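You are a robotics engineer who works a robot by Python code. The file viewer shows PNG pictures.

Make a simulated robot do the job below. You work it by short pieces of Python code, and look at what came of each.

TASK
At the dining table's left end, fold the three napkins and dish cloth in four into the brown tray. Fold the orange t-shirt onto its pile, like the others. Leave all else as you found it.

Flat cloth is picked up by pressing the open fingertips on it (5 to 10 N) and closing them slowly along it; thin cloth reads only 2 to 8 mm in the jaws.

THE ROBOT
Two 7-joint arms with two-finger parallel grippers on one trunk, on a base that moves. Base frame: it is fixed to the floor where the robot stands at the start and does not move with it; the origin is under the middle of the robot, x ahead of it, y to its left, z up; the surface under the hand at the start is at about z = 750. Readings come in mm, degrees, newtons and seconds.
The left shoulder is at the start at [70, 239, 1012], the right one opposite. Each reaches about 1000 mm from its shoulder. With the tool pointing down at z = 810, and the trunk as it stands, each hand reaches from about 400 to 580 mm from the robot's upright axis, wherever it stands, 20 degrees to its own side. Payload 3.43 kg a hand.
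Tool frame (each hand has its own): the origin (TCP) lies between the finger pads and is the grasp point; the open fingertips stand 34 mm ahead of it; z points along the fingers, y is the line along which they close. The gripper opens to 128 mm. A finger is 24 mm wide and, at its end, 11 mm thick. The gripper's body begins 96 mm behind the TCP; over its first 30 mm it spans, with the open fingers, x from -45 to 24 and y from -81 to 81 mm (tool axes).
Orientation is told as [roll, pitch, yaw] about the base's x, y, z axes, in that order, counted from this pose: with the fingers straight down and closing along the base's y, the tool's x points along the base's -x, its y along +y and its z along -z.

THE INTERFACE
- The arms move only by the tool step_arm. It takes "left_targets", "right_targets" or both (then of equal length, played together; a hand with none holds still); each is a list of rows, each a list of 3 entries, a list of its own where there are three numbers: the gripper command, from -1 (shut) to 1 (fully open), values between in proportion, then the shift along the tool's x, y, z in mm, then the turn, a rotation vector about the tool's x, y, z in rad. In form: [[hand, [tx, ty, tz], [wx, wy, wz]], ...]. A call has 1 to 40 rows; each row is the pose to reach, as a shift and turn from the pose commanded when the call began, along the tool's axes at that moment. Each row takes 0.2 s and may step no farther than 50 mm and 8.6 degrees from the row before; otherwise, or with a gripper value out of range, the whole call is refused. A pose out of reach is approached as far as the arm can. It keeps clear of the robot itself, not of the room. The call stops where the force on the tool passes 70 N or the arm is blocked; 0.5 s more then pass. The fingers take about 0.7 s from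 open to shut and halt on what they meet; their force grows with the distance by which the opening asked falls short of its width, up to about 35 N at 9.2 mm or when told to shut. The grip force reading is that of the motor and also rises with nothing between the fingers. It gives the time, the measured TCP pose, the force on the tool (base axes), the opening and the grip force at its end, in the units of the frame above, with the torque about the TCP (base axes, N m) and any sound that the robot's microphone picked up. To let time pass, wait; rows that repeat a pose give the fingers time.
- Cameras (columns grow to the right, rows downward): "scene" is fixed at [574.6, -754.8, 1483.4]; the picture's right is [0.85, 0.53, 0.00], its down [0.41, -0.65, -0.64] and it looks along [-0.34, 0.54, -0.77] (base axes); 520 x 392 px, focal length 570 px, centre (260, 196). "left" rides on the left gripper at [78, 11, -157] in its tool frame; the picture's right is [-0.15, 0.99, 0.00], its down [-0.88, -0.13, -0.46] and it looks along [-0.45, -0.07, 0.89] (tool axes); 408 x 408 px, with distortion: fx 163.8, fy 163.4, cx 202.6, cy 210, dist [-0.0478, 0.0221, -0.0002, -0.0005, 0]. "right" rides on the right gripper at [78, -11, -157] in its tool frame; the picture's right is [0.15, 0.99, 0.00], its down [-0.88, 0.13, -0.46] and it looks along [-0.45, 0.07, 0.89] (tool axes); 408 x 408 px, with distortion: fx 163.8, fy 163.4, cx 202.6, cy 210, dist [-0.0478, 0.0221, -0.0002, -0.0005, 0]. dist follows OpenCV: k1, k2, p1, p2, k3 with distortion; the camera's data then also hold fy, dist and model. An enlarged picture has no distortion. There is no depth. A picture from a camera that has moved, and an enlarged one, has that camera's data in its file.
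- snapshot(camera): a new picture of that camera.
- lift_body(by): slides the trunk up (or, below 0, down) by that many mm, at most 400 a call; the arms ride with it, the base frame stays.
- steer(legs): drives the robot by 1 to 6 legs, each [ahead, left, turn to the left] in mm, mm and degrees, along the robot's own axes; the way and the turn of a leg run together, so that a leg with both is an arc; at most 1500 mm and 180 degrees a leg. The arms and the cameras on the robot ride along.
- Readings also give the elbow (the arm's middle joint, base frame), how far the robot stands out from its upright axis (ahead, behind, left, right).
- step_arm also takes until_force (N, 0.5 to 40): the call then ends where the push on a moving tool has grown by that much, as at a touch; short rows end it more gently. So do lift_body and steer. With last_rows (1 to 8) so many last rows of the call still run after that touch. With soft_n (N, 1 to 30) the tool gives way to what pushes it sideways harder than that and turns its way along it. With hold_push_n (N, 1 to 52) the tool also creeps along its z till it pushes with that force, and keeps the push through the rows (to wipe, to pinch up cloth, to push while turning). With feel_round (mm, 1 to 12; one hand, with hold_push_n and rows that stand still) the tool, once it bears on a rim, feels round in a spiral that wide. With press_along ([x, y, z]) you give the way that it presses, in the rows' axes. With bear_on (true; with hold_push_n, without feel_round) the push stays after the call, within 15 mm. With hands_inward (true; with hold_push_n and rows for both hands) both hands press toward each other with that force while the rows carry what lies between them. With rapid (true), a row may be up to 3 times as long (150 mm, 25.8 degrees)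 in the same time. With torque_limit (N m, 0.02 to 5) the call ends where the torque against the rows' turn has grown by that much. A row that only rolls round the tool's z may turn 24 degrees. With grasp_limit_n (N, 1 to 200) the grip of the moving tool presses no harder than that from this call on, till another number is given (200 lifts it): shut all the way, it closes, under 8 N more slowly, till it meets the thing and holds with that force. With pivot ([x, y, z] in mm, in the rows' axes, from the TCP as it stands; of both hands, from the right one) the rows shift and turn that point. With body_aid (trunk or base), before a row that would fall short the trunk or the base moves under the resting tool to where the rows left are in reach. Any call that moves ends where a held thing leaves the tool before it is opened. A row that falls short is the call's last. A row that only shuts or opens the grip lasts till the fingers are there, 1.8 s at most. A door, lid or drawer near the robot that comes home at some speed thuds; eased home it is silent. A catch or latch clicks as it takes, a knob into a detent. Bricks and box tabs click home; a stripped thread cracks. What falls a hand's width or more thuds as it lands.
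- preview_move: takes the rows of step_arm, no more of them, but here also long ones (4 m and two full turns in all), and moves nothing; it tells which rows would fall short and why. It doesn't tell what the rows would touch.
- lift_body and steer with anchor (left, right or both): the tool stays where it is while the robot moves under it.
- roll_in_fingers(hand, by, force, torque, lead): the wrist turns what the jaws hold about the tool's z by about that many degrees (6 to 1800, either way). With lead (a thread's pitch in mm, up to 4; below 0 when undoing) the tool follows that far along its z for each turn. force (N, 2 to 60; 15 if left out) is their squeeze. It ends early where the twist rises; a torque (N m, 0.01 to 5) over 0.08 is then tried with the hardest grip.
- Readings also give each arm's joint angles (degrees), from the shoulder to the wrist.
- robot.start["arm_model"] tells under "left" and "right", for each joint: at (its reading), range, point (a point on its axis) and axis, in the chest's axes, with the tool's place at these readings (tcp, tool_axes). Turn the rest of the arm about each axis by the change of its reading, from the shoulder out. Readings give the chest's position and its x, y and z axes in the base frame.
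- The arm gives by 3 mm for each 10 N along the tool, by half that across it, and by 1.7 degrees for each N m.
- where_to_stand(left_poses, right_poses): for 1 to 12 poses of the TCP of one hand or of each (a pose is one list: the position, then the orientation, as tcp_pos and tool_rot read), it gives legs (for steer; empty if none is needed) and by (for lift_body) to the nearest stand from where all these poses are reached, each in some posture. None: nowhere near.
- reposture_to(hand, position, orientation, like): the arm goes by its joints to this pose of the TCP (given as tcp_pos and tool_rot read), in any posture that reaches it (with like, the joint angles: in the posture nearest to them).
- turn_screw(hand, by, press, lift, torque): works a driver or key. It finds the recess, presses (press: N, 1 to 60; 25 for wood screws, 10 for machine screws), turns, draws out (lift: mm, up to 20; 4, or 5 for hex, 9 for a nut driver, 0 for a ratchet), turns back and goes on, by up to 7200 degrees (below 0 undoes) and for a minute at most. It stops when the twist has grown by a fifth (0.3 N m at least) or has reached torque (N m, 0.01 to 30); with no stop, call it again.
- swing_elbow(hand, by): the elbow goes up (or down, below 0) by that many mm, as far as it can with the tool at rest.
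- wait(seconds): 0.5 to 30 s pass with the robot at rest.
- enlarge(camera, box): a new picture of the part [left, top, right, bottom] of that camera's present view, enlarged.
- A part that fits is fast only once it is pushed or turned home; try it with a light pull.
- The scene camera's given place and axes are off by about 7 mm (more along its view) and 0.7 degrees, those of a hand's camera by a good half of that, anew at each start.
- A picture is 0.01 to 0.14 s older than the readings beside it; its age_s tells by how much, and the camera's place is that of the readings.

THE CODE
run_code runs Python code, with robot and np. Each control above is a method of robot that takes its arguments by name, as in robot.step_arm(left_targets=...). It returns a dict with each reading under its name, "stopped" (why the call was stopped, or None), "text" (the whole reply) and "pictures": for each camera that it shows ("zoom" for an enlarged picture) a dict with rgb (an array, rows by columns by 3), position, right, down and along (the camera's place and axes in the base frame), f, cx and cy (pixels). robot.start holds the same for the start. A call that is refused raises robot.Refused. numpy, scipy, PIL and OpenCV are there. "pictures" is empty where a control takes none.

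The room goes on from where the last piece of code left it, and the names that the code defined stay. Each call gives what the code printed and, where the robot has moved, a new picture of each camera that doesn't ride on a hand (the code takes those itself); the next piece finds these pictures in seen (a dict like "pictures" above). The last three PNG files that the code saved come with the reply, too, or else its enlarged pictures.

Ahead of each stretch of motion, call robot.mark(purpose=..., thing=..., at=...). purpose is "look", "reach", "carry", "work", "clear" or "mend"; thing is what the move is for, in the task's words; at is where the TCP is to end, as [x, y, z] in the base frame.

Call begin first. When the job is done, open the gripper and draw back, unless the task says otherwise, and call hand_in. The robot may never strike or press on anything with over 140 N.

Request:
begin()

```text
The code runs in /workdir/runs/start0.
clock: 0.0
left_tcp_pos: [594.8, -73.9, 910.6]
left_tool_rot: [0.0, 0.1, 0.0]
left_force: [0.0, 0.0, 0.0]
left_torque: [0.0, 0.0, 0.0]
left_width: 128.1
left_grip_force: 0.0
left_joint angles: [101.7, 5.4, -85.5, 82.2, 100.8, -96.9, 78.0]
left_elbow: [490.0, 247.0, 1102.0]
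right_tcp_pos: [360.3, -379.0, 988.5]
right_tool_rot: [0.0, 0.3, -0.2]
right_force: [0.0, 0.0, 0.0]
right_torque: [0.0, 0.0, 0.0]
right_width: 128.1
right_grip_force: 0.1
right_joint angles: [154.5, 71.5, -122.9, 131.3, -57.1, 100.2, -122.8]
right_elbow: [156.0, -637.0, 1150.0]
trunk travel left (down, up): [-492.0, 448.0]
robot x, y, heading: [-0.9, -1.1, 0.1]
stands out: [640.0, 300.0, 310.0, 720.0]
chest position: [3.5, -1.9, 1011.5]
chest axes: [[1.0, 0.0, -0.0035], [0.0, 1.0, 0.0019], [0.0035, -0.0019, 1.0]]
at 0 s; pictures: scene
```

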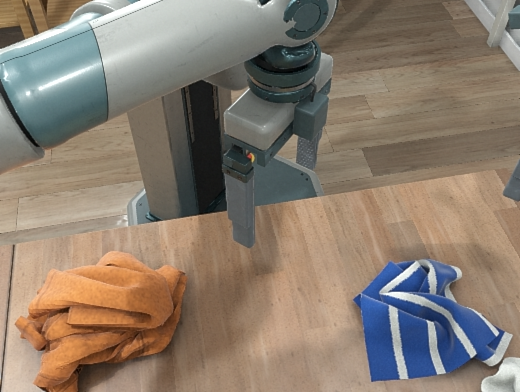

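```python
from PIL import Image
import json
print(robot.start.keys())
for k,v in robot.start.items():
    if k not in('pictures','text'): print(k,v)
def save(p,name,scale=1):
    im=Image.fromarray(p['rgb'].astype(np.uint8))
    if scale!=1: im=im.resize((int(im.width*scale),int(im.height*scale)),Image.LANCZOS)
    im.save(name)
P={}
for c in ['scene','left','right']:
    r=robot.snapshot(camera=c)
    p=r['pictures'][c]
    P[c]=p
    print(c,{k:v for k,v in p.items() if k!='rgb'})
    save(p,c+'.png',2)
```

```text
dict_keys(['stopped', 'text', 'clock', 'left_tcp_pos', 'left_tool_rot', 'left_force', 'left_torque', 'left_width', 'left_grip_force', 'left_joint angles', 'left_elbow', 'right_tcp_pos', 'right_tool_rot', 'right_force', 'right_torque', 'right_width', 'right_grip_force', 'right_joint angles', 'right_elbow', 'trunk travel left (down, up)', 'robot x, y, heading', 'stands out', 'chest position', 'chest axes', 'pictures', 'arm_model'])
stopped None
clock 0.0
left_tcp_pos [594.8, -73.9, 910.6]
left_tool_rot [0.0, 0.1, 0.0]
left_force [0.0, 0.0, 0.0]
left_torque [0.0, 0.0, 0.0]
left_width 128.1
left_grip_force 0.0
left_joint angles [101.7, 5.4, -85.5, 82.2, 100.8, -96.9, 78.0]
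left_elbow [490.0, 247.0, 1102.0]
right_tcp_pos [360.3, -379.0, 988.5]
right_tool_rot [0.0, 0.3, -0.2]
right_force [0.0, 0.0, 0.0]
right_torque [0.0, 0.0, 0.0]
right_width 128.1
right_grip_force 0.1
right_joint angles [154.5, 71.5, -122.9, 131.3, -57.1, 100.2, -122.8]
right_elbow [156.0, -637.0, 1150.0]
trunk travel left (down, up) [-492.0, 448.0]
robot x, y, heading [-0.9, -1.1, 0.1]
stands out [640.0, 300.0, 310.0, 720.0]
chest position [3.5, -1.9, 1011.5]
chest axes [[1.0, 0.0, -0.0035], [0.0, 1.0, 0.0019], [0.0035, -0.0019, 1.0]]
arm_model {'left': {'at': [101.73, 5.42, -85.47, 82.2, 100.8, -96.94, 77.95], 'range': [[-66.0, 170.0], [-23.0, 147.0], [-147.0, 147.0], [2.0, 144.0], [-164.0, 164.0], [-115.0, 115.0], [-172.0, 172.0]], 'point': [[66.5, 165.2, 0.3], [66.5, 241.4, 0.1], [191.6, 253.6, 26.6], [486.2, 249.6, 91.4], [539.7, 152.6, 111.1], [587.1, -69.5, 139.9], [587.4, -69.7, 84.9]], 'axis': [[0.0, -1.0, 0.0019], [-0.2067, 0.0019, 0.9784], [-0.974, -0.0948, -0.2056], [0.2133, -0.0804, -0.9737], [-0.2073, 0.9702, -0.1255], [-0.9778, -0.2095, -0.0045], [-0.0054, 0.0036, 1.0]], 'slides': [False, False, False, False, False, False, False], 'tcp': [588.4, -70.4, -96.1], 'tool_axes': [[-1.0, -0.0007, -0.0054], [-0.0007, 1.0, -0.0036], [0.0054, -0.0036, -1.0]]}, 'right': {'at': [154.49, 71.52, -122.86, 131.31, -57.05, 100.25, -122.77], 'range': [[-66.0, 170.0], [-23.0, 147.0], [-147.0, 147.0], [2.0, 144.0], [-164.0, 164.0], [-115.0, 115.0], [-172.0, 172.0]], 'point': [[66.5, -161.4, 0.9], [66.5, -237.5, 1.0], [83.9, -359.3, 38.1], [151.6, -634.9, 140.5], [230.5, -563.3, 177.0], [352.9, -374.2, 217.3], [353.0, -374.4, 162.3]], 'axis': [[0.0, -1.0, 0.0019], [0.904, -0.0008, -0.4274], [0.1355, -0.9479, 0.2883], [-0.5394, 0.1736, 0.824], [0.5349, 0.8264, 0.176], [-0.8391, 0.5439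, -0.0038], [0.0022, -0.0037, -1.0]], 'slides': [False, False, False, False, False, False, False], 'tcp': [353.4, -375.0, -18.7], 'tool_axes': [[-1.0, 0.0032, -0.0022], [0.0032, 1.0, -0.0037], [0.0022, -0.0037, -1.0]]}}
scene {'position': array([ 574.6, -754.8, 1483.4]), 'right': array([0.8467, 0.532 , 0.    ]), 'down': array([ 0.4094, -0.6517, -0.6385]), 'along': array([-0.3397,  0.5406, -0.7696]), 'f': 569.9, 'cx': 260.0, 'cy': 196.0, 'age_s': 0.076}
left {'position': array([ 517.7,  -61.8, 1067.6]), 'right': array([0.1462, 0.9892, 0.0011]), 'down': array([ 0.8812, -0.1307,  0.4545]), 'along': array([ 0.4497, -0.0655, -0.8908]), 'f': 163.8, 'cx': 202.6, 'cy': 210.0, 'fy': 163.4, 'dist': array([-0.0478,  0.0221, -0.0002, -0.0005,  0.    ]), 'model': 'radial', 'age_s': 0.022}
right {'position': array([ 283.7, -390.3, 1146.1]), 'right': array([-0.1427,  0.9898,  0.0018]), 'down': array([0.883 , 0.1265, 0.452 ]), 'along': array([ 0.4471,  0.066 , -0.892 ]), 'f': 163.8, 'cx': 202.6, 'cy': 210.0, 'fy': 163.4, 'dist': array([-0.0478,  0.0221, -0.0002, -0.0005,  0.    ]), 'model': 'radial', 'age_s': 0.043}
at 0 s; pictures: scene.png, left.png, right.png
```

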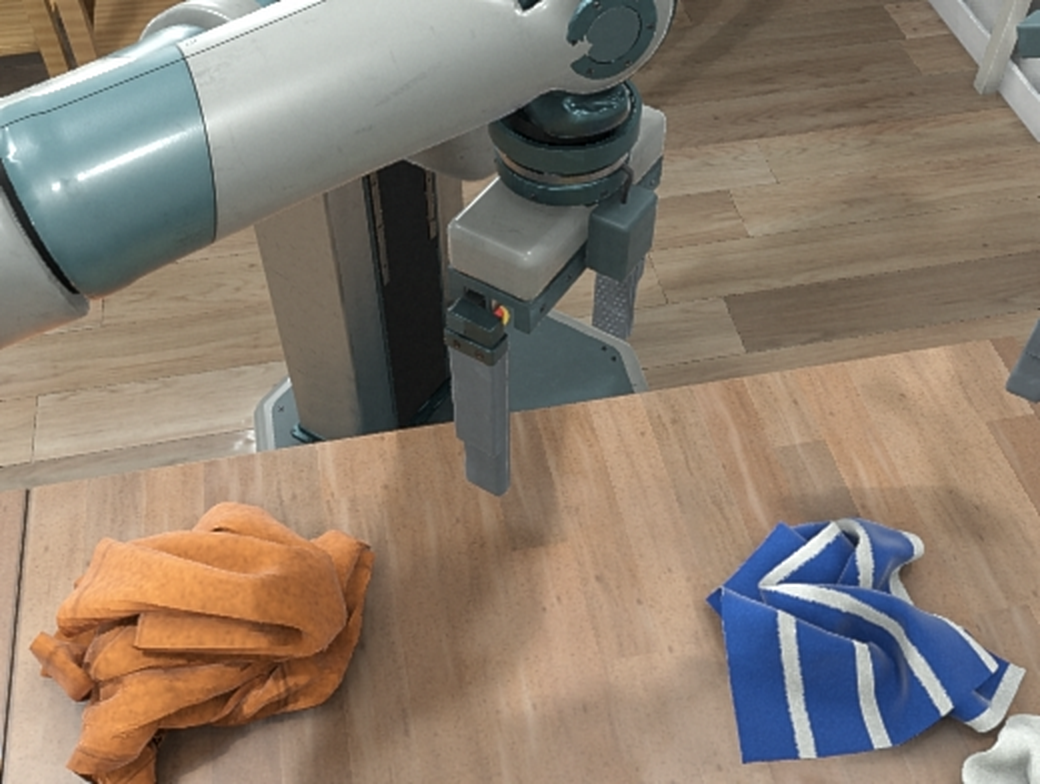

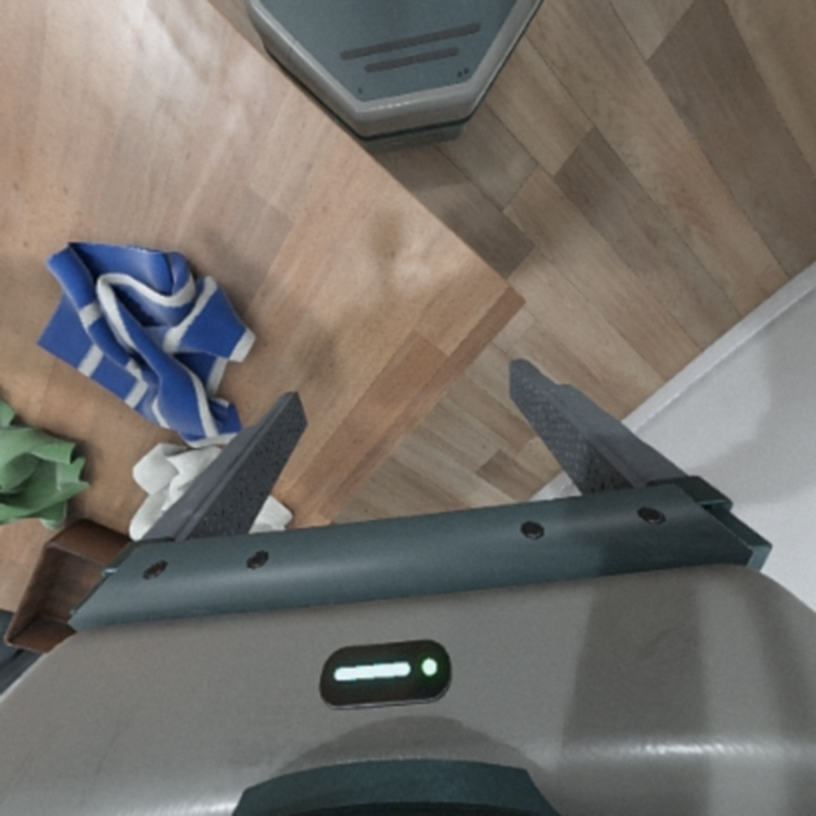

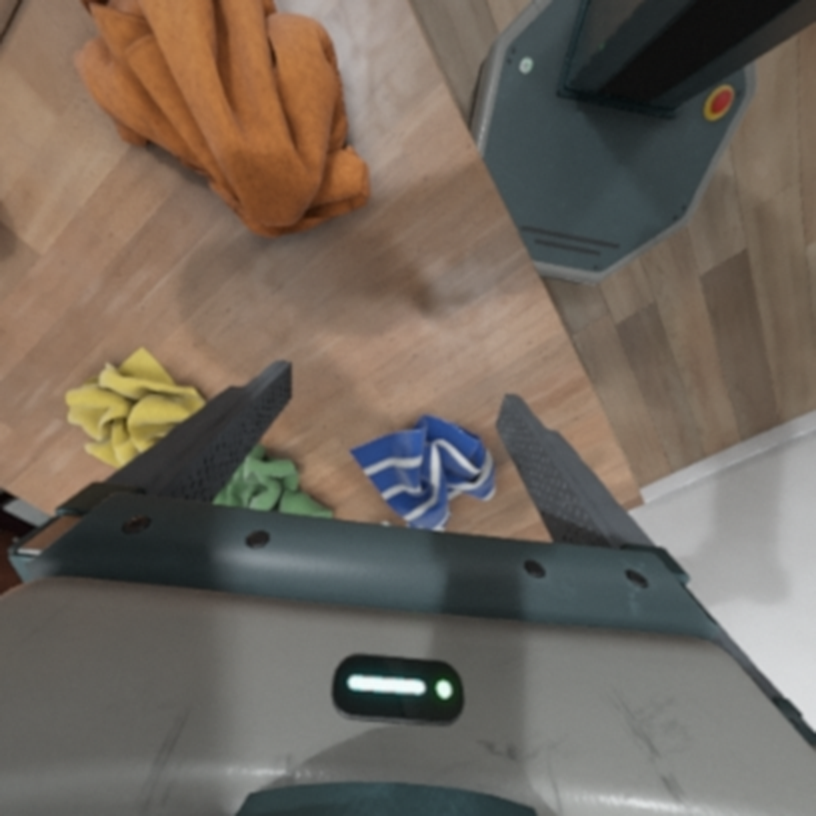

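```python
import cv2
from PIL import ImageDraw
from scipy.spatial.transform import Rotation as Rot
def proj(p,X):
    X=np.asarray(X,float); d=X-p['position']
    x=d@p['right']; y=d@p['down']; z=d@p['along']
    zz=np.where(z>1e-3,z,1e-3)
    a=x/zz;b=y/zz
    fx=p['f'];fy=p.get('fy',fx)
    bad=z<=1e-3
    if p.get('dist') is not None:
        k1,k2,p1,p2,k3=p['dist']; r2=a*a+b*b
        bad=bad|(r2>4)
        s=1+k1*r2+k2*r2**2+k3*r2**3
        a,b=a*s+2*p1*a*b+p2*(r2+2*a*a), b*s+p1*(r2+2*b*b)+2*p2*a*b
    u=a*fx+p['cx'];v=b*fy+p['cy']
    u=np.where(bad,-1e4,u)
    return np.stack([u,v],-1)
def ray(p,u,v):
    fx=p['f'];fy=p.get('fy',fx)
    if p.get('dist') is not None:
        K=np.array([[fx,0,p['cx']],[0,fy,p['cy']],[0,0,1.]])
        a,b=cv2.undistortPointsIter(np.array([[[u,v]]],float),K,np.array(p['dist'],float),None,None,(3,50,1e-9))[0,0]
    else: a=(u-p['cx'])/fx;b=(v-p['cy'])/fy
    d=a*p['right']+b*p['down']+p['along']; return d/np.linalg.norm(d)
def hit(p,u,v,z=750):
    d=ray(p,u,v);t=(z-p['position'][2])/d[2];return p['position']+t*d
def ortho(p,xr=(-300,1200),yr=(-1200,400),z=750,s=0.6,grid=100,name=None):
    # up = +x, left = +y
    H=int((xr[1]-xr[0])*s);W=int((yr[1]-yr[0])*s)
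    xs=xr[1]-(np.arange(H)+.5)/s; ys=yr[1]-(np.arange(W)+.5)/s
    X=np.stack(list(np.meshgrid(xs,ys,indexing='ij'))+[np.full((H,W),z)],-1)
    uv=proj(p,X).astype(np.float32)
    im=cv2.remap(np.ascontiguousarray(p['rgb']).astype(np.uint8),uv[...,0],uv[...,1],cv2.INTER_CUBIC)
    im=Image.fromarray(im);d=ImageDraw.Draw(im,'RGBA')
    if grid:
        for x in range(int(np.ceil(xr[0]/grid))*grid,int(xr[1])+1,grid):
            r=(xr[1]-x)*s;d.line([(0,r),(W,r)],fill=(255,255,255,70));d.text((2,r),str(x),fill=(255,255,0,255))
        for y in range(int(np.ceil(yr[0]/grid))*grid,int(yr[1])+1,grid):
            c=(yr[1]-y)*s;d.line([(c,0),(c,H)],fill=(255,255,255,70));d.text((c+2,2),str(y),fill=(0,255,255,255))
    if name: im.save(name)
    return im
for c in P: ortho(P[c],name='o_'+c+'.png')
```

```text
at 0 s; pictures: o_scene.png, o_left.png, o_right.png
```

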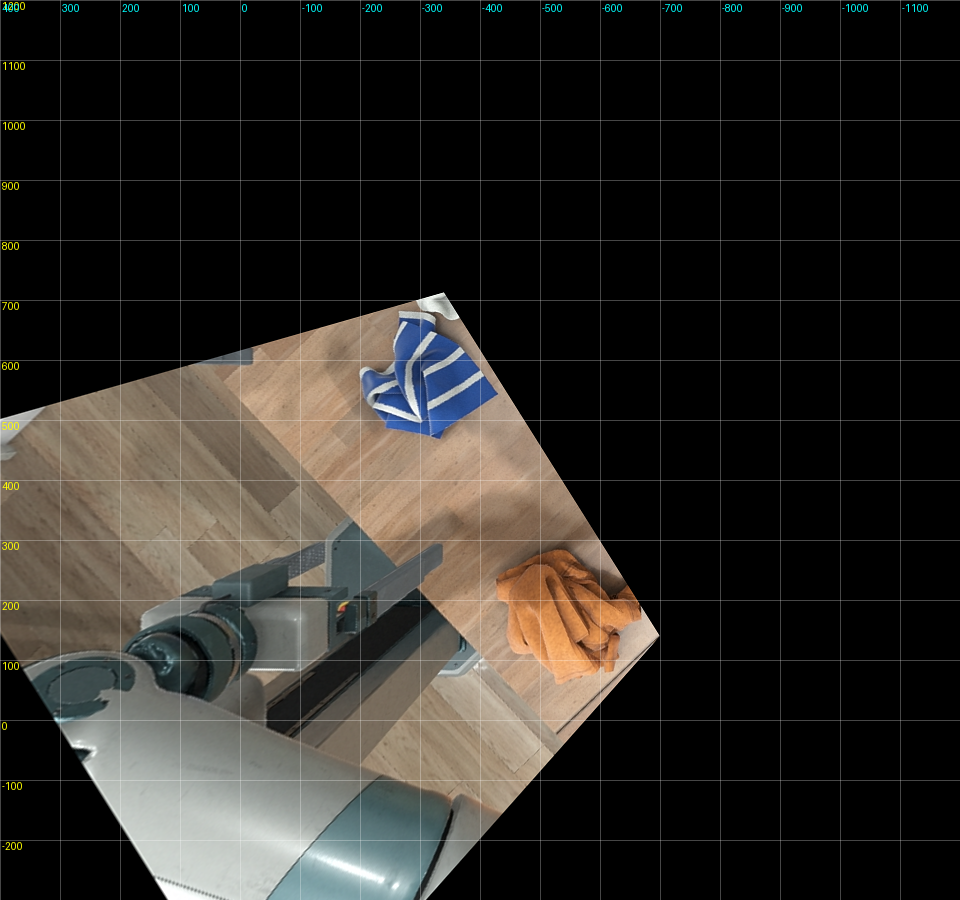

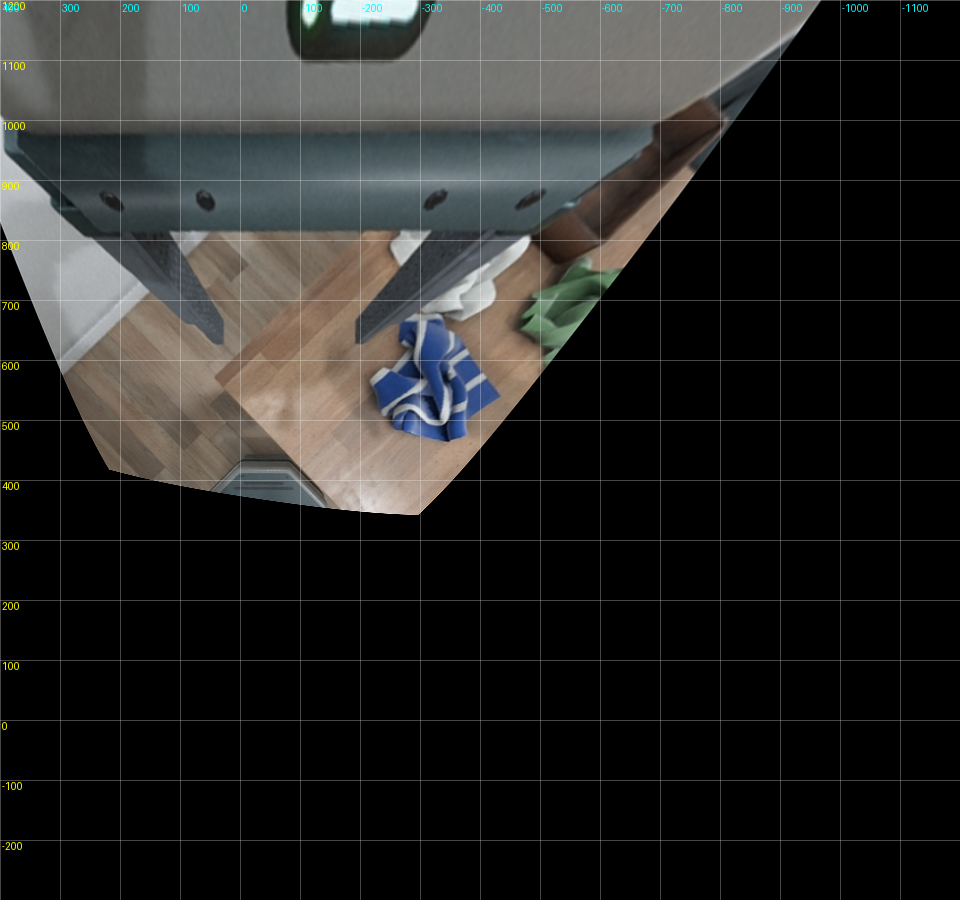

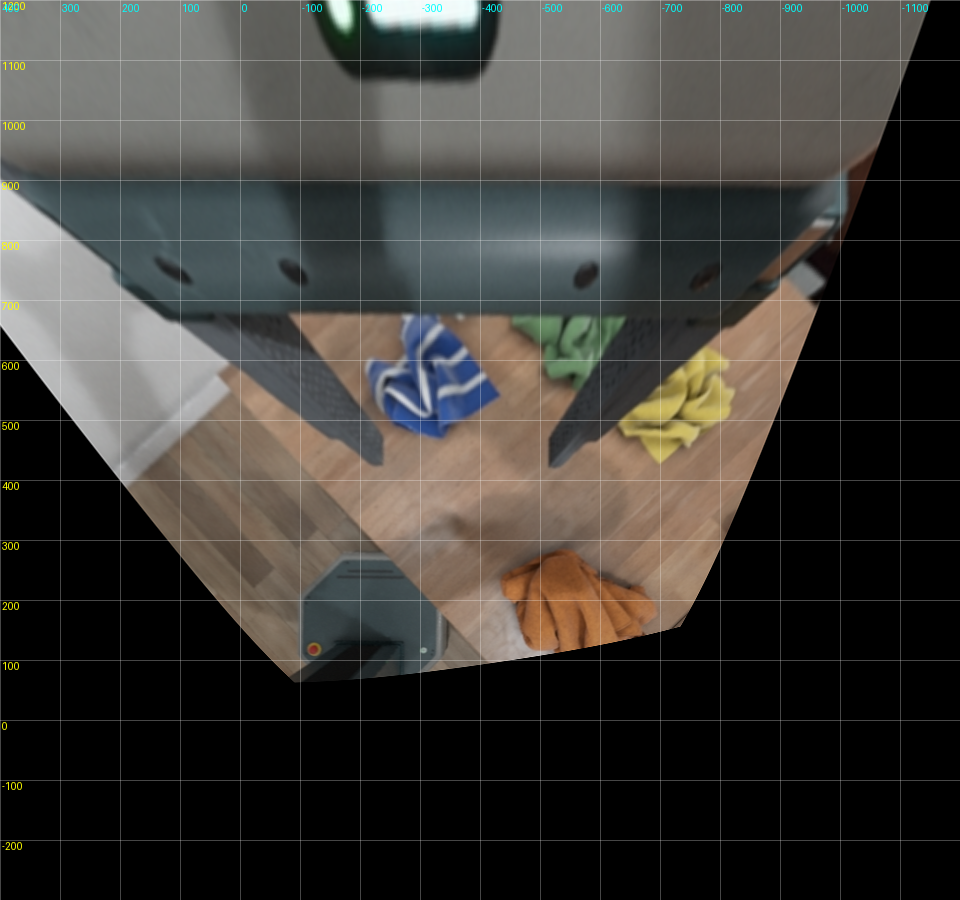

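```python
def zoom(c,box):
    r=robot.enlarge(camera=c,box=list(map(int,box))); return r['pictures']['zoom']
z=zoom('scene',[0,0,520,392]);print(z['rgb'].shape,{k:v for k,v in z.items() if k!='rgb'})
z1=zoom('left',[0,160,160,340]);print(z1['rgb'].shape,{k:v for k,v in z1.items() if k!='rgb'})
z2=zoom('right',[0,0,204,300]);print(z2['rgb'].shape)
save(z,'a.png');save(z1,'b.png');save(z2,'c.png')
s=P['scene']
for uv in [(0,246),(120,228),(400,185),(500,170)]: print(hit(s,*uv))
print(hit(P['left'],262,150),hit(P['left'],150,263),hit(P['left'],105,0))
print(hit(s,30,40,0),hit(s,500,45,0))
```

```text
(392, 520, 3) {'position': array([ 574.6, -754.8, 1483.4]), 'right': array([0.8467, 0.532 , 0.    ]), 'down': array([ 0.4094, -0.6517, -0.6385]), 'along': array([-0.3397,  0.5406, -0.7696]), 'f': 569.9, 'cx': 260.0, 'cy': 196.0, 'age_s': 0.076}
(408, 408, 3) {'position': array([ 517.7,  -61.8, 1067.6]), 'right': array([0.1462, 0.9892, 0.0011]), 'down': array([ 0.8812, -0.1307,  0.4545]), 'along': array([ 0.4497, -0.0655, -0.8908]), 'f': 361.5, 'cx': 473.8, 'cy': 112.8, 'age_s': 0.022}
(408, 408, 3)
[ -38.3856654  -540.97283082  750.        ]
[  96.82806421 -414.87787638  750.        ]
[439.39734191 -92.49300039 750.        ]
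[572.80743733  31.98619128 750.        ]
[570.48257913  41.98153697 750.        ] [ 813.22540994 -245.20226268  750.        ] [ 351.07241088 -166.66587655  750.        ]
[-1404.21643802   502.81878283     0.        ] [ 348.27856179 1560.9142287     0.        ]
at 0 s; pictures: a.png, b.png, c.png
```

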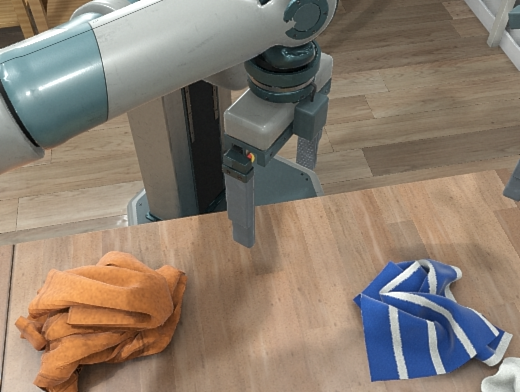

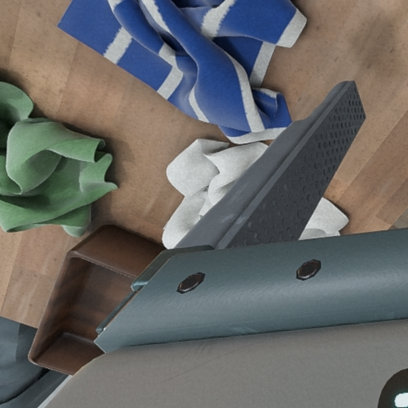

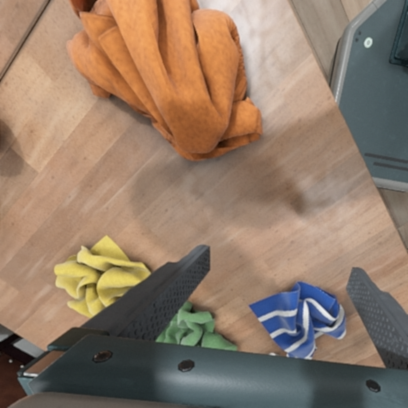

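```python
import time
TH=-46.85
Rt=Rot.from_euler('z',TH,degrees=True).as_matrix()   # table->base
def B(p): return np.asarray(p,float)@Rt.T
def T(p): return np.asarray(p,float)@Rt
R0=np.diag([-1.,1,-1])
def Rrpy(rpy): return Rot.from_euler('xyz',rpy,degrees=True).as_matrix()@R0
def rpy_of(R): return Rot.from_matrix(R@R0).as_euler('xyz',degrees=True)
def tcam(p):
    q=dict(p)
    for k in('position','right','down','along'): q[k]=T(p[k])
    return q
AM=robot.start['arm_model']
def fk(h,q,full=False):
    m=AM[h];R=np.eye(3);t=np.zeros(3);pts=[];axs=[]
    for i in range(7):
        a=np.array(m['axis'][i]);a=a/np.linalg.norm(a);p=np.array(m['point'][i])
        pts.append(R@p+t);axs.append(R@a)
        Ri=Rot.from_rotvec(a*np.radians(q[i]-m['at'][i])).as_matrix()
        t=R@(p-Ri@p)+t;R=R@Ri
    pos=R@np.array(m['tcp'])+t;Rr=R@np.array(m['tool_axes']).T
    return (pos,Rr,np.array(pts),np.array(axs)) if full else (pos,Rr)
def ik(h,pos,R,q0,it=60,marg=3):
    rg=np.array(AM[h]['range']);q=np.array(q0,float)
    for _ in range(it):
        p,Rr,pts,axs=fk(h,q,True)
        e=np.r_[(pos-p)/300,Rot.from_matrix(R@Rr.T).as_rotvec()]
        if np.linalg.norm(e)<2e-3: return q,True
        J=np.vstack([np.cross(axs,p-pts).T/300,axs.T])
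        act=np.ones(7)
        for k in range(3):
            Ja=J*act;dq=Ja.T@np.linalg.solve(Ja@Ja.T+1e-3*np.eye(6),e)
            dq=np.degrees(dq);dq*=min(1,20/np.abs(dq).max()) if np.abs(dq).max()>0 else 1
            bad=((q+dq<rg[:,0]+marg)&(dq<0))|((q+dq>rg[:,1]-marg)&(dq>0))
            if not (bad&(act>0)).any():break
            act[bad]=0
        q=np.clip(q+dq,rg[:,0]+marg,rg[:,1]-marg)
    return q,False
qL=robot.start['left_joint angles'];qR=robot.start['right_joint angles']
print(fk('left',qL)[0],fk('right',qR)[0])
for ch in (1011,1150,1250):
    print('chest',ch)
    for x in range(900,199,-100):
        s=''
        for y in range(600,-401,-100):
            q,ok=ik('left',np.array([x,y,784-ch]),R0,qL)
            s+=' %5d'%q[5] if ok else '     .'
        print(x,s)
```

```text
[588.30599144 -70.6275487  -96.57952375] [ 353.70749303 -374.9745077   -18.75246737]
chest 1011
900      .     .     .     .     .     .     .     .     .     .     .
800      .     .   -90   -90   -90   -90     .     .     .     .     .
700    -91   -91   -90   -90   -90   -89   -89   -89     .     .     .
600    -91   -91   -91   -90   -90   -89   -88   -88   -88     .     .
500    -91   -91   -91   -90   -90   -89   -88   -87   -87     .     .
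400    -91   -91   -91   -90   -89   -88   -87   -86   -86     .     .
300    -92   -91     .     .     .     .   -85   -84   -84     .     .
200    -94     .     .     .     .     .     .   -82     .     .     .
chest 1150
900      .     .     .     .     .     .     .     .     .     .     .
800      .     .   -79   -79   -79   -80     .     .     .     .     .
700    -77   -77   -77   -78   -79   -79   -80   -80     .     .     .
600    -75   -75   -76   -78   -78   -79   -79   -79   -79     .     .
500    -72   -73   -75   -78   -79   -79   -79   -79   -79     .     .
400    -70   -72   -75   -78   -81   -81   -81   -79   -79     .     .
300    -67   -69     .     .     .     .   -83   -80   -79     .     .
200    -63     .     .     .     .     .     .   -82     .     .     .
chest 1250
900      .     .     .     .     .     .     .     .     .     .     .
800      .     .     .     .     .     .     .     .     .     .     .
700    -70   -68   -68   -70   -71   -72   -72   -73     .     .     .
600    -64   -65   -66   -68   -70   -72   -72   -73   -73     .     .
500    -59   -61   -65   -68   -71   -73   -73   -73   -73     .     .
400    -55   -58   -64   -69   -73   -76   -76   -75   -73     .     .
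300    -50   -55   -63   -72   -79   -81   -80   -77   -75     .     .
200    -44   -49     .     .     .     .   -86   -81   -93     .     .
at 0 s; pictures: none, as the robot has not moved
```

```python
from scipy.spatial.transform import Slerp
from scipy.interpolate import PchipInterpolator
S=dict(robot.start)
G={'left':1.0,'right':1.0}
def upd(r):
    for k,v in r.items():
        if k not in('pictures',): S[k]=v
    return r
def pose(h): return T(S[h+'_tcp_pos']), Rt.T@Rrpy(S[h+'_tool_rot'])
def ori(yaw=0,pitch=0,roll=0):
    # table frame; pitch>0: fingers lean forward (+u), roll>0: fingers lean to +v ; yaw applied first (about the tool), then the leans
    return Rot.from_euler('x',roll,degrees=True).as_matrix()@Rot.from_euler('y',-pitch,degrees=True).as_matrix()@Rot.from_euler('z',yaw,degrees=True).as_matrix()@R0
def oriy(yaw=0,pitch=0,roll=0):
    # leans in the hand's own heading
    return Rot.from_euler('z',yaw,degrees=True).as_matrix()@ori(0,pitch,roll)
def gw(w): return float(np.clip(w/64-1,-1,1))
def stat():
    for h in('left','right'):
        p,R=pose(h);print(h,'tcp',p.round(0),'tip',(p+34*R[:,2]).round(0),'rpy',rpy_of(R).round(0),'w',S[h+'_width'],'gf',S[h+'_grip_force'],'F',T(S[h+'_force']).round(1),'q',np.round(S[h+'_joint angles']).astype(int).tolist(),'elb',T(S[h+'_elbow']).round(0))
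    xy=S['robot x, y, heading'];print('robot',T([xy[0],xy[1],0])[:2].round(0),round(xy[2]-TH,1),'chest z',S['chest position'][2],'t',S['clock'],'stopped',S['stopped'])
def plan(keys,v=40,w=8,smooth=True,minrows=None):
    # keys: {hand:[(pos,R,grip),...]}; None entries keep the previous value
    K={}
    for h,ks in keys.items():
        p,R=pose(h);L=[(p,R,G[h])]
        for k in ks:
            k=list(k)+[None]*(3-len(k))
            L.append((L[-1][0] if k[0] is None else np.array(k[0],float),L[-1][1] if k[1] is None else k[1],L[-1][2] if k[2] is None else k[2]))
        K[h]=L
    n=len(next(iter(K.values())))-1
    vs=v if hasattr(v,'__len__') else [v]*n
    dur=[]
    for i in range(n):
        d=1
        for L in K.values():
            d=max(d,np.linalg.norm(L[i+1][0]-L[i][0])/vs[i],np.degrees(Rot.from_matrix(L[i].__getitem__(1).T@L[i+1][1]).magnitude())/w)
        if minrows: d=max(d,minrows[i])
        dur.append(int(np.ceil(d-1e-6)))
    for attempt in range(30):
        t=np.r_[0,np.cumsum(dur)];tt=np.arange(1,t[-1]+1);out={};badseg=set()
        for h,L in K.items():
            Pp=np.array([l[0] for l in L])
            pos=PchipInterpolator(t,Pp)(tt) if (smooth and n>1) else np.stack([np.interp(tt,t,Pp[:,j]) for j in range(3)],1)
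            Rs=Slerp(t,Rot.from_matrix(np.array([l[1] for l in L])))(tt).as_matrix()
            g=np.interp(tt,t,[l[2] for l in L])
            out[h]=[(pos[i],Rs[i],g[i]) for i in range(len(tt))]
            st=np.linalg.norm(np.diff(np.vstack([Pp[:1],pos]),axis=0),axis=1)
            for i in np.where(st>49)[0]: badseg.add(int(np.searchsorted(t,i+1)-1))
        if not badseg:break
        for b in badseg:dur[b]+=1
    return out
def rows_of(h,seq):
    p0,Rr=pose(h)
    return [[float(np.clip(g,-1,1)),(Rr.T@(p-p0)).tolist(),Rot.from_matrix(Rr.T@R).as_rotvec().tolist()] for p,R,g in seq]
def preview(out,show=True):
    n=len(next(iter(out.values())));idx=np.unique(np.linspace(0,n-1,min(n,40)).round().astype(int))
    r=robot.preview_move(**{h+'_targets':rows_of(h,[s[i] for i in idx]) for h,s in out.items()})
    if show:print('preview:',r['text'][:700])
    return r
def play(out,**kw):
    n=len(next(iter(out.values())));r=None
    nch=int(np.ceil(n/40));b=np.linspace(0,n,nch+1).round().astype(int)
    for i,j in zip(b[:-1],b[1:]):
        r=upd(robot.step_arm(**{h+'_targets':rows_of(h,s[i:j]) for h,s in out.items()},**kw))
        for h,s in out.items(): G[h]=float(s[j-1][2])
        if r['stopped']:
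            print('STOPPED:',r['stopped']);break
        for h,s in out.items():
            e=np.linalg.norm(pose(h)[0]-s[j-1][0])
            if e>6 and 'hold_push_n' not in kw: print('short',h,round(e,1))
    return r
def move(left=None,right=None,v=40,w=8,smooth=True,minrows=None,**kw):
    keys={h:k for h,k in(('left',left),('right',right)) if k}
    return play(plan(keys,v,w,smooth,minrows),**kw)
def mark(purpose,thing,at): robot.mark(purpose=purpose,thing=thing,at=B(at).round(0).tolist())
def snap(c): return tcam(robot.snapshot(camera=c)['pictures'][c])
def zoomT(c,box): return tcam(zoom(c,box))
mark('look','napkins, brown tray and pile',[520,220,1100])
r=upd(robot.steer(legs=[[0,0,TH-0.1]]));print(r['text']);stat()
o=plan({'left':[([540,230,1090],ori(0,20))],'right':[([520,-260,1090],ori(0,20))]})
preview(o)
```

```text
clock: 2.6
left_tcp_pos: [344.4, -491.1, 910.3]
left_tool_rot: [0.1, 0.2, -47.9]
left_force: [-0.3, 0.0, -0.1]
left_torque: [0.0, -0.04, 0.0]
left_width: 128.1
left_grip_force: 0.1
left_joint angles: [101.7, 5.4, -85.5, 82.1, 100.8, -97.0, 77.9]
left_elbow: [512.0, -198.0, 1102.0]
right_tcp_pos: [-39.4, -521.3, 988.3]
right_tool_rot: [0.0, 0.3, -48.1]
right_force: [-0.8, 0.2, 0.4]
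right_torque: [-0.05, -0.11, 0.01]
right_width: 128.1
right_grip_force: 0.0
right_joint angles: [154.4, 71.5, -122.8, 131.3, -57.1, 100.2, -122.8]
right_elbow: [-369.0, -542.0, 1150.0]
trunk travel left (down, up): [-492.0, 448.0]
robot x, y, heading: [-2.6, 0.5, -48.1]
stands out: [640.0, 300.0, 310.0, 720.0]
chest position: [1.4, -3.8, 1011.5]
chest axes: [[0.6696, -0.7427, -0.0036], [0.7427, 0.6696, 0.0016], [0.0012, -0.0038, 1.0]]
left tcp [594. -85. 910.] tip [594. -85. 876.] rpy [ 0.  0. -1.] w 128.1 gf 0.1 F [-0.2 -0.2 -0.1] q [102, 5, -86, 82, 101, -97, 78] elb [ 495.  238. 1102.]
right tcp [ 353. -385.  988.] tip [ 353. -385.  954.] rpy [ 0.  0. -1.] w 128.1 gf 0.0 F [-0.7 -0.4  0.4] q [154, 72, -123, 131, -57, 100, -123] elb [ 143. -640. 1150.]
robot [-2. -2.] -1.2 chest z 1011.5 t 2.6 stopped None
preview: every row is in reach
at 3 s; pictures: scene
```

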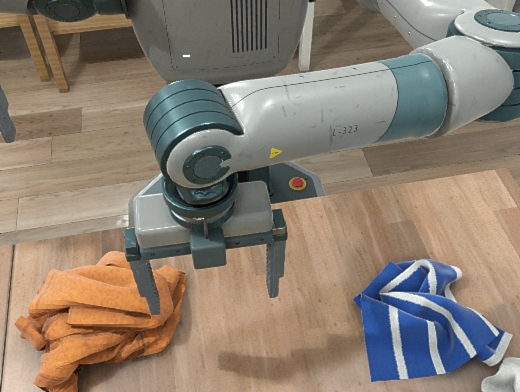

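```python
def orthoT(p,ur=(300,1400),vr=(-1100,600),z=750,s=0.6,grid=100,name=None): return ortho(p,ur,vr,z,s,grid,name)
play(o);stat()
L=snap('left');Rr=snap('right')
def full(c,n=2,box=(0,0,408,280)):
    l,t,r_,b=box;out=[]
    w=(r_-l)/n;m=int(np.ceil((b-t)/w))
    for j in range(m):
        for i in range(n):
            t0=t+(0 if m==1 else j*(b-t-w)/(m-1))
            out.append(zoomT(c,[l+i*w,max(0,t0),l+(i+1)*w,max(0,t0)+w]))
    return out
def orthoM(ps,ur,vr,z=750,s=1.0,grid=100,name=None):
    H=int((ur[1]-ur[0])*s);W=int((vr[1]-vr[0])*s)
    xs=ur[1]-(np.arange(H)+.5)/s; ys=vr[1]-(np.arange(W)+.5)/s
    X=np.stack(list(np.meshgrid(xs,ys,indexing='ij'))+[np.full((H,W),z)],-1)
    img=np.zeros((H,W,3),np.uint8)
    for p in ps:
        uv=proj(p,X).astype(np.float32);h_,w_=p['rgb'].shape[:2]
        m=(uv[...,0]>0)&(uv[...,0]<w_-1)&(uv[...,1]>0)&(uv[...,1]<h_-1)
        im=cv2.remap(np.ascontiguousarray(p['rgb']).astype(np.uint8),uv[...,0],uv[...,1],cv2.INTER_CUBIC,borderMode=cv2.BORDER_REPLICATE)
        img[m]=im[m]
    im=Image.fromarray(img);d=ImageDraw.Draw(im,'RGBA')
    if grid:
        for x in range(int(np.ceil(ur[0]/grid))*grid,int(ur[1])+1,grid):
            r=(ur[1]-x)*s;d.line([(0,r),(W,r)],fill=(255,255,255,60));d.text((2,r),str(x),fill=(255,255,0,255))
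        for y in range(int(np.ceil(vr[0]/grid))*grid,int(vr[1])+1,grid):
            c=(vr[1]-y)*s;d.line([(c,0),(c,H)],fill=(255,255,255,60));d.text((c+2,2),str(y),fill=(0,255,255,255))
    if name: im.save(name)
    return im
im=Image.fromarray(np.hstack([L['rgb'][::-1,::-1],Rr['rgb'][::-1,::-1]]));im.resize((1428,714),Image.LANCZOS).save('a.png')
ZL=[L]+full('left',3);ZR=[Rr]+full('right',3)
orthoM(ZL,(300,1400),(-500,600),s=0.9,name='b.png');orthoM(ZR,(300,1400),(-1200,200),s=0.8,name='c.png')
```

```text
left tcp [ 539.  231. 1091.] tip [ 550.  231. 1059.] rpy [  0. -20.  -0.] w 128.1 gf 0.0 F [-0.   0.1  0.6] q [124, 47, -84, 113, 105, -102, 68] elb [ 340.  525. 1191.]
right tcp [ 518. -259. 1091.] tip [ 530. -259. 1059.] rpy [  0. -20.   0.] w 128.1 gf 0.0 F [-0.4 -1.   0.1] q [146, 47, -113, 114, -66, 85, -120] elb [ 246. -536. 1266.]
robot [-2. -1.] -1.1 chest z 1010.7 t 5.9 stopped None
at 6 s; pictures: scene, a.png, b.png, c.png
```

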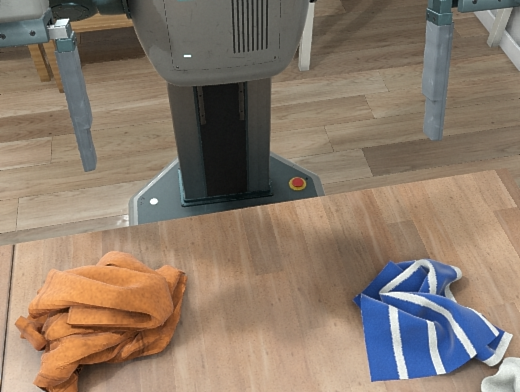

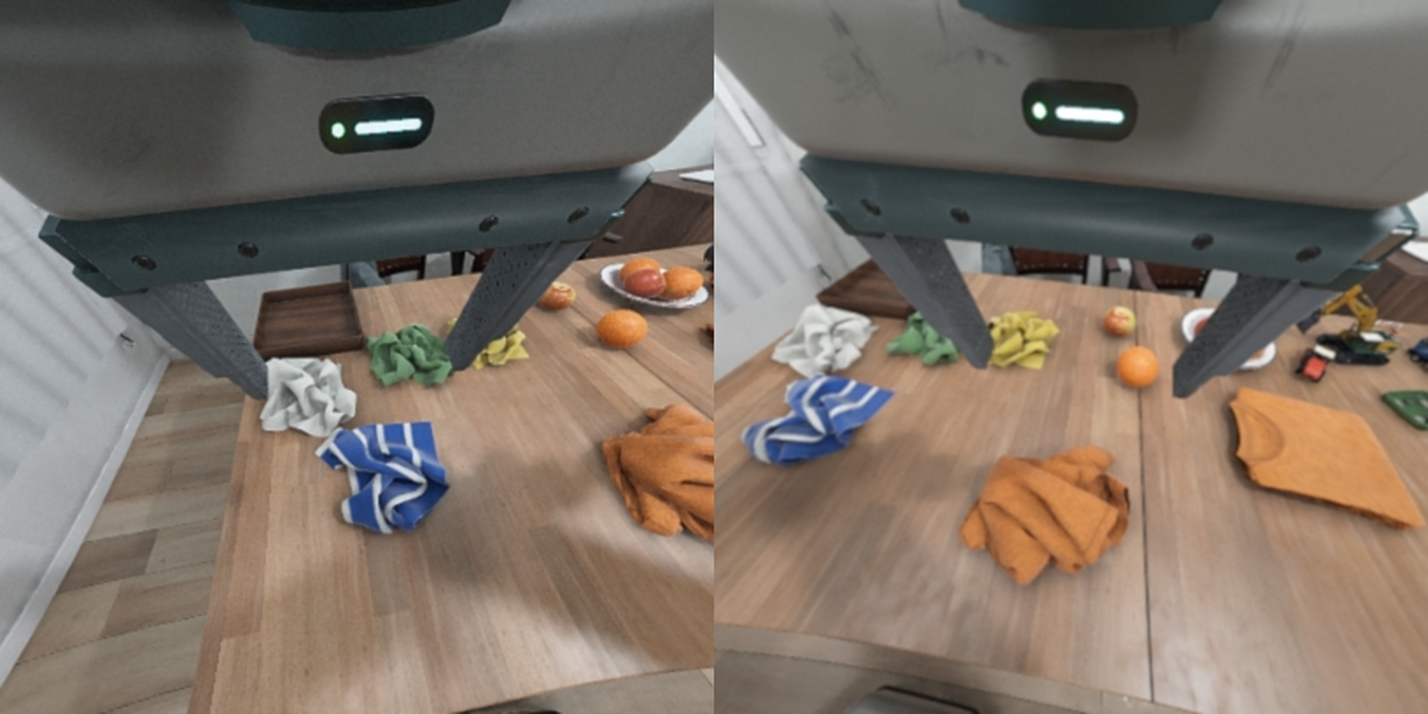

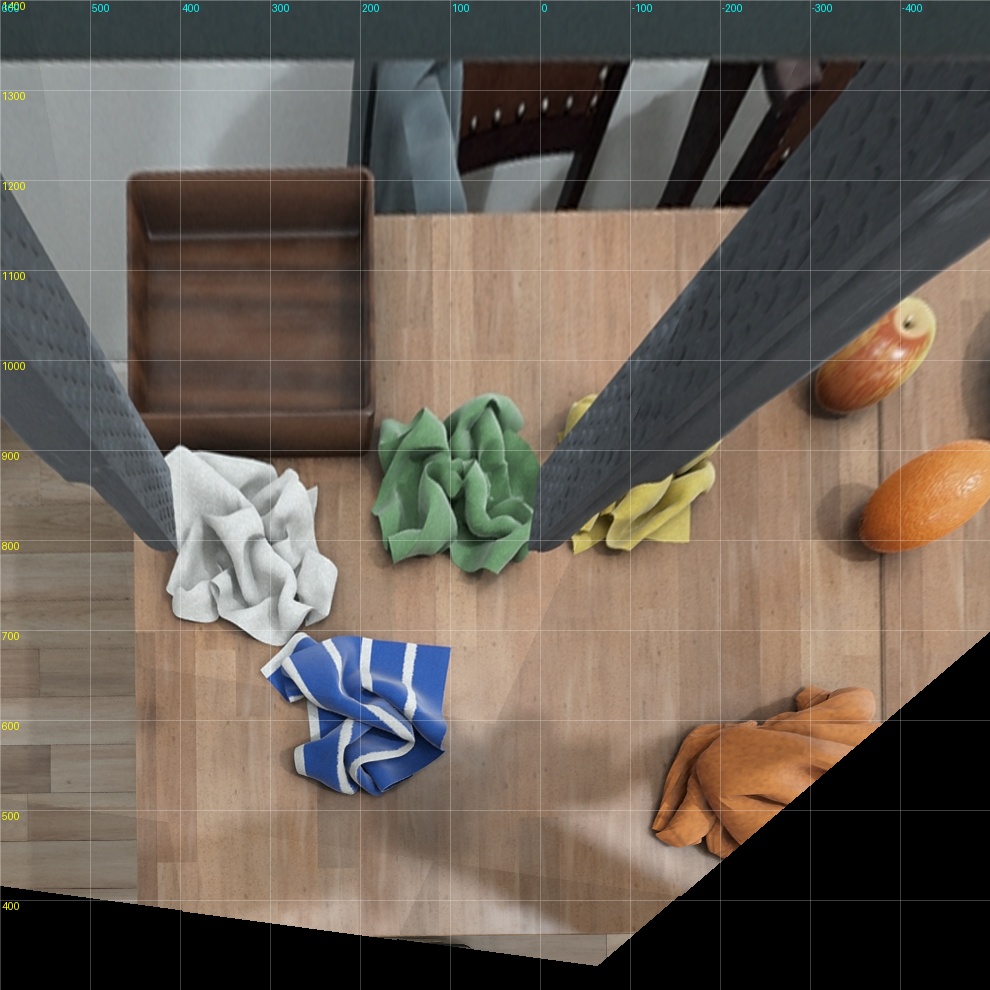

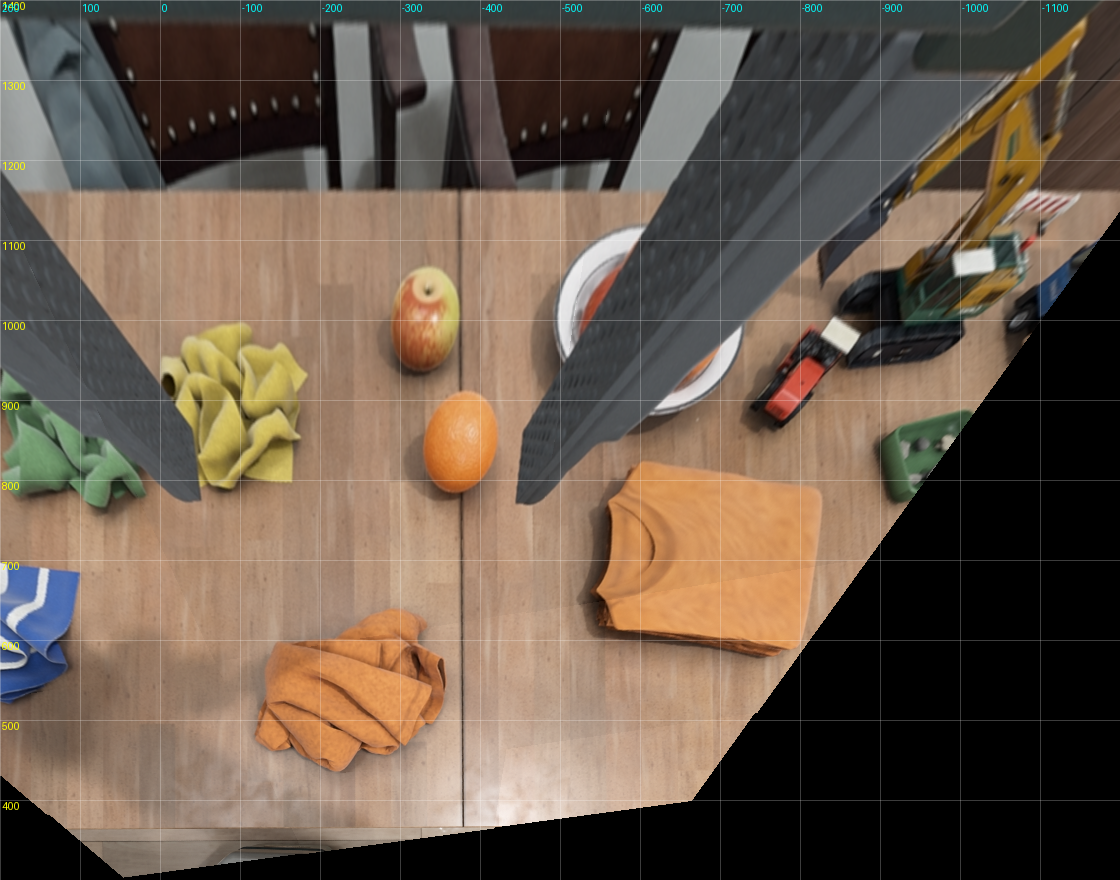

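```python
CAM={}
def zat(c,X,half,base=None):
    base=base or snap(c)
    uv=proj(base,np.array(X,float));h_,w_=base['rgb'].shape[:2]
    l=np.clip(uv[0]-half,0,w_-2*half);t=np.clip(uv[1]-half,0,h_-2*half)
    return zoomT(c,[l,t,l+2*half,t+2*half])
def tile(ps,name,flip=True,sc=1.5,cols=3):
    ims=[]
    for p in ps:
        a=p['rgb'] if isinstance(p,dict) else np.array(p)
        if flip and isinstance(p,dict) and a.shape[0]==408 and a.shape[1]==408: a=a[::-1,::-1]
        ims.append(Image.fromarray(np.ascontiguousarray(a)).resize((int(a.shape[1]*sc),int(a.shape[0]*sc)),Image.LANCZOS))
    w=max(i.width for i in ims);h=max(i.height for i in ims);cols=min(cols,len(ims));rows=int(np.ceil(len(ims)/cols))
    o=Image.new('RGB',(w*cols,h*rows))
    for k,i in enumerate(ims):o.paste(i,((k%cols)*w,(k//cols)*h))
    o.save(name)
zp=zat('right',[690,-660,780],62,Rr);zp2=zat('right',[650,-560,780],34,Rr);zs=zat('right',[530,-240,780],55,Rr)
zt=zat('left',[1020,320,780],38,L);zb=zat('left',[600,200,770],45,L);zw=zat('left',[790,320,770],34,L)
tile([zp,zp2,zs,zt,zb,zw],'a.png',sc=1.3)
sb=zat('scene',[600,200,770],100)
tile([sb],'b.png',sc=2)
orthoM([zb],(480,740),(60,340),z=760,s=3,grid=50,name='c.png')
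PILE0=zp;TRAY0=zt;L0=L;Rr0=Rr;ZL0=ZL;ZR0=ZR
```

```text
at 6 s; pictures: a.png, b.png, c.png
```

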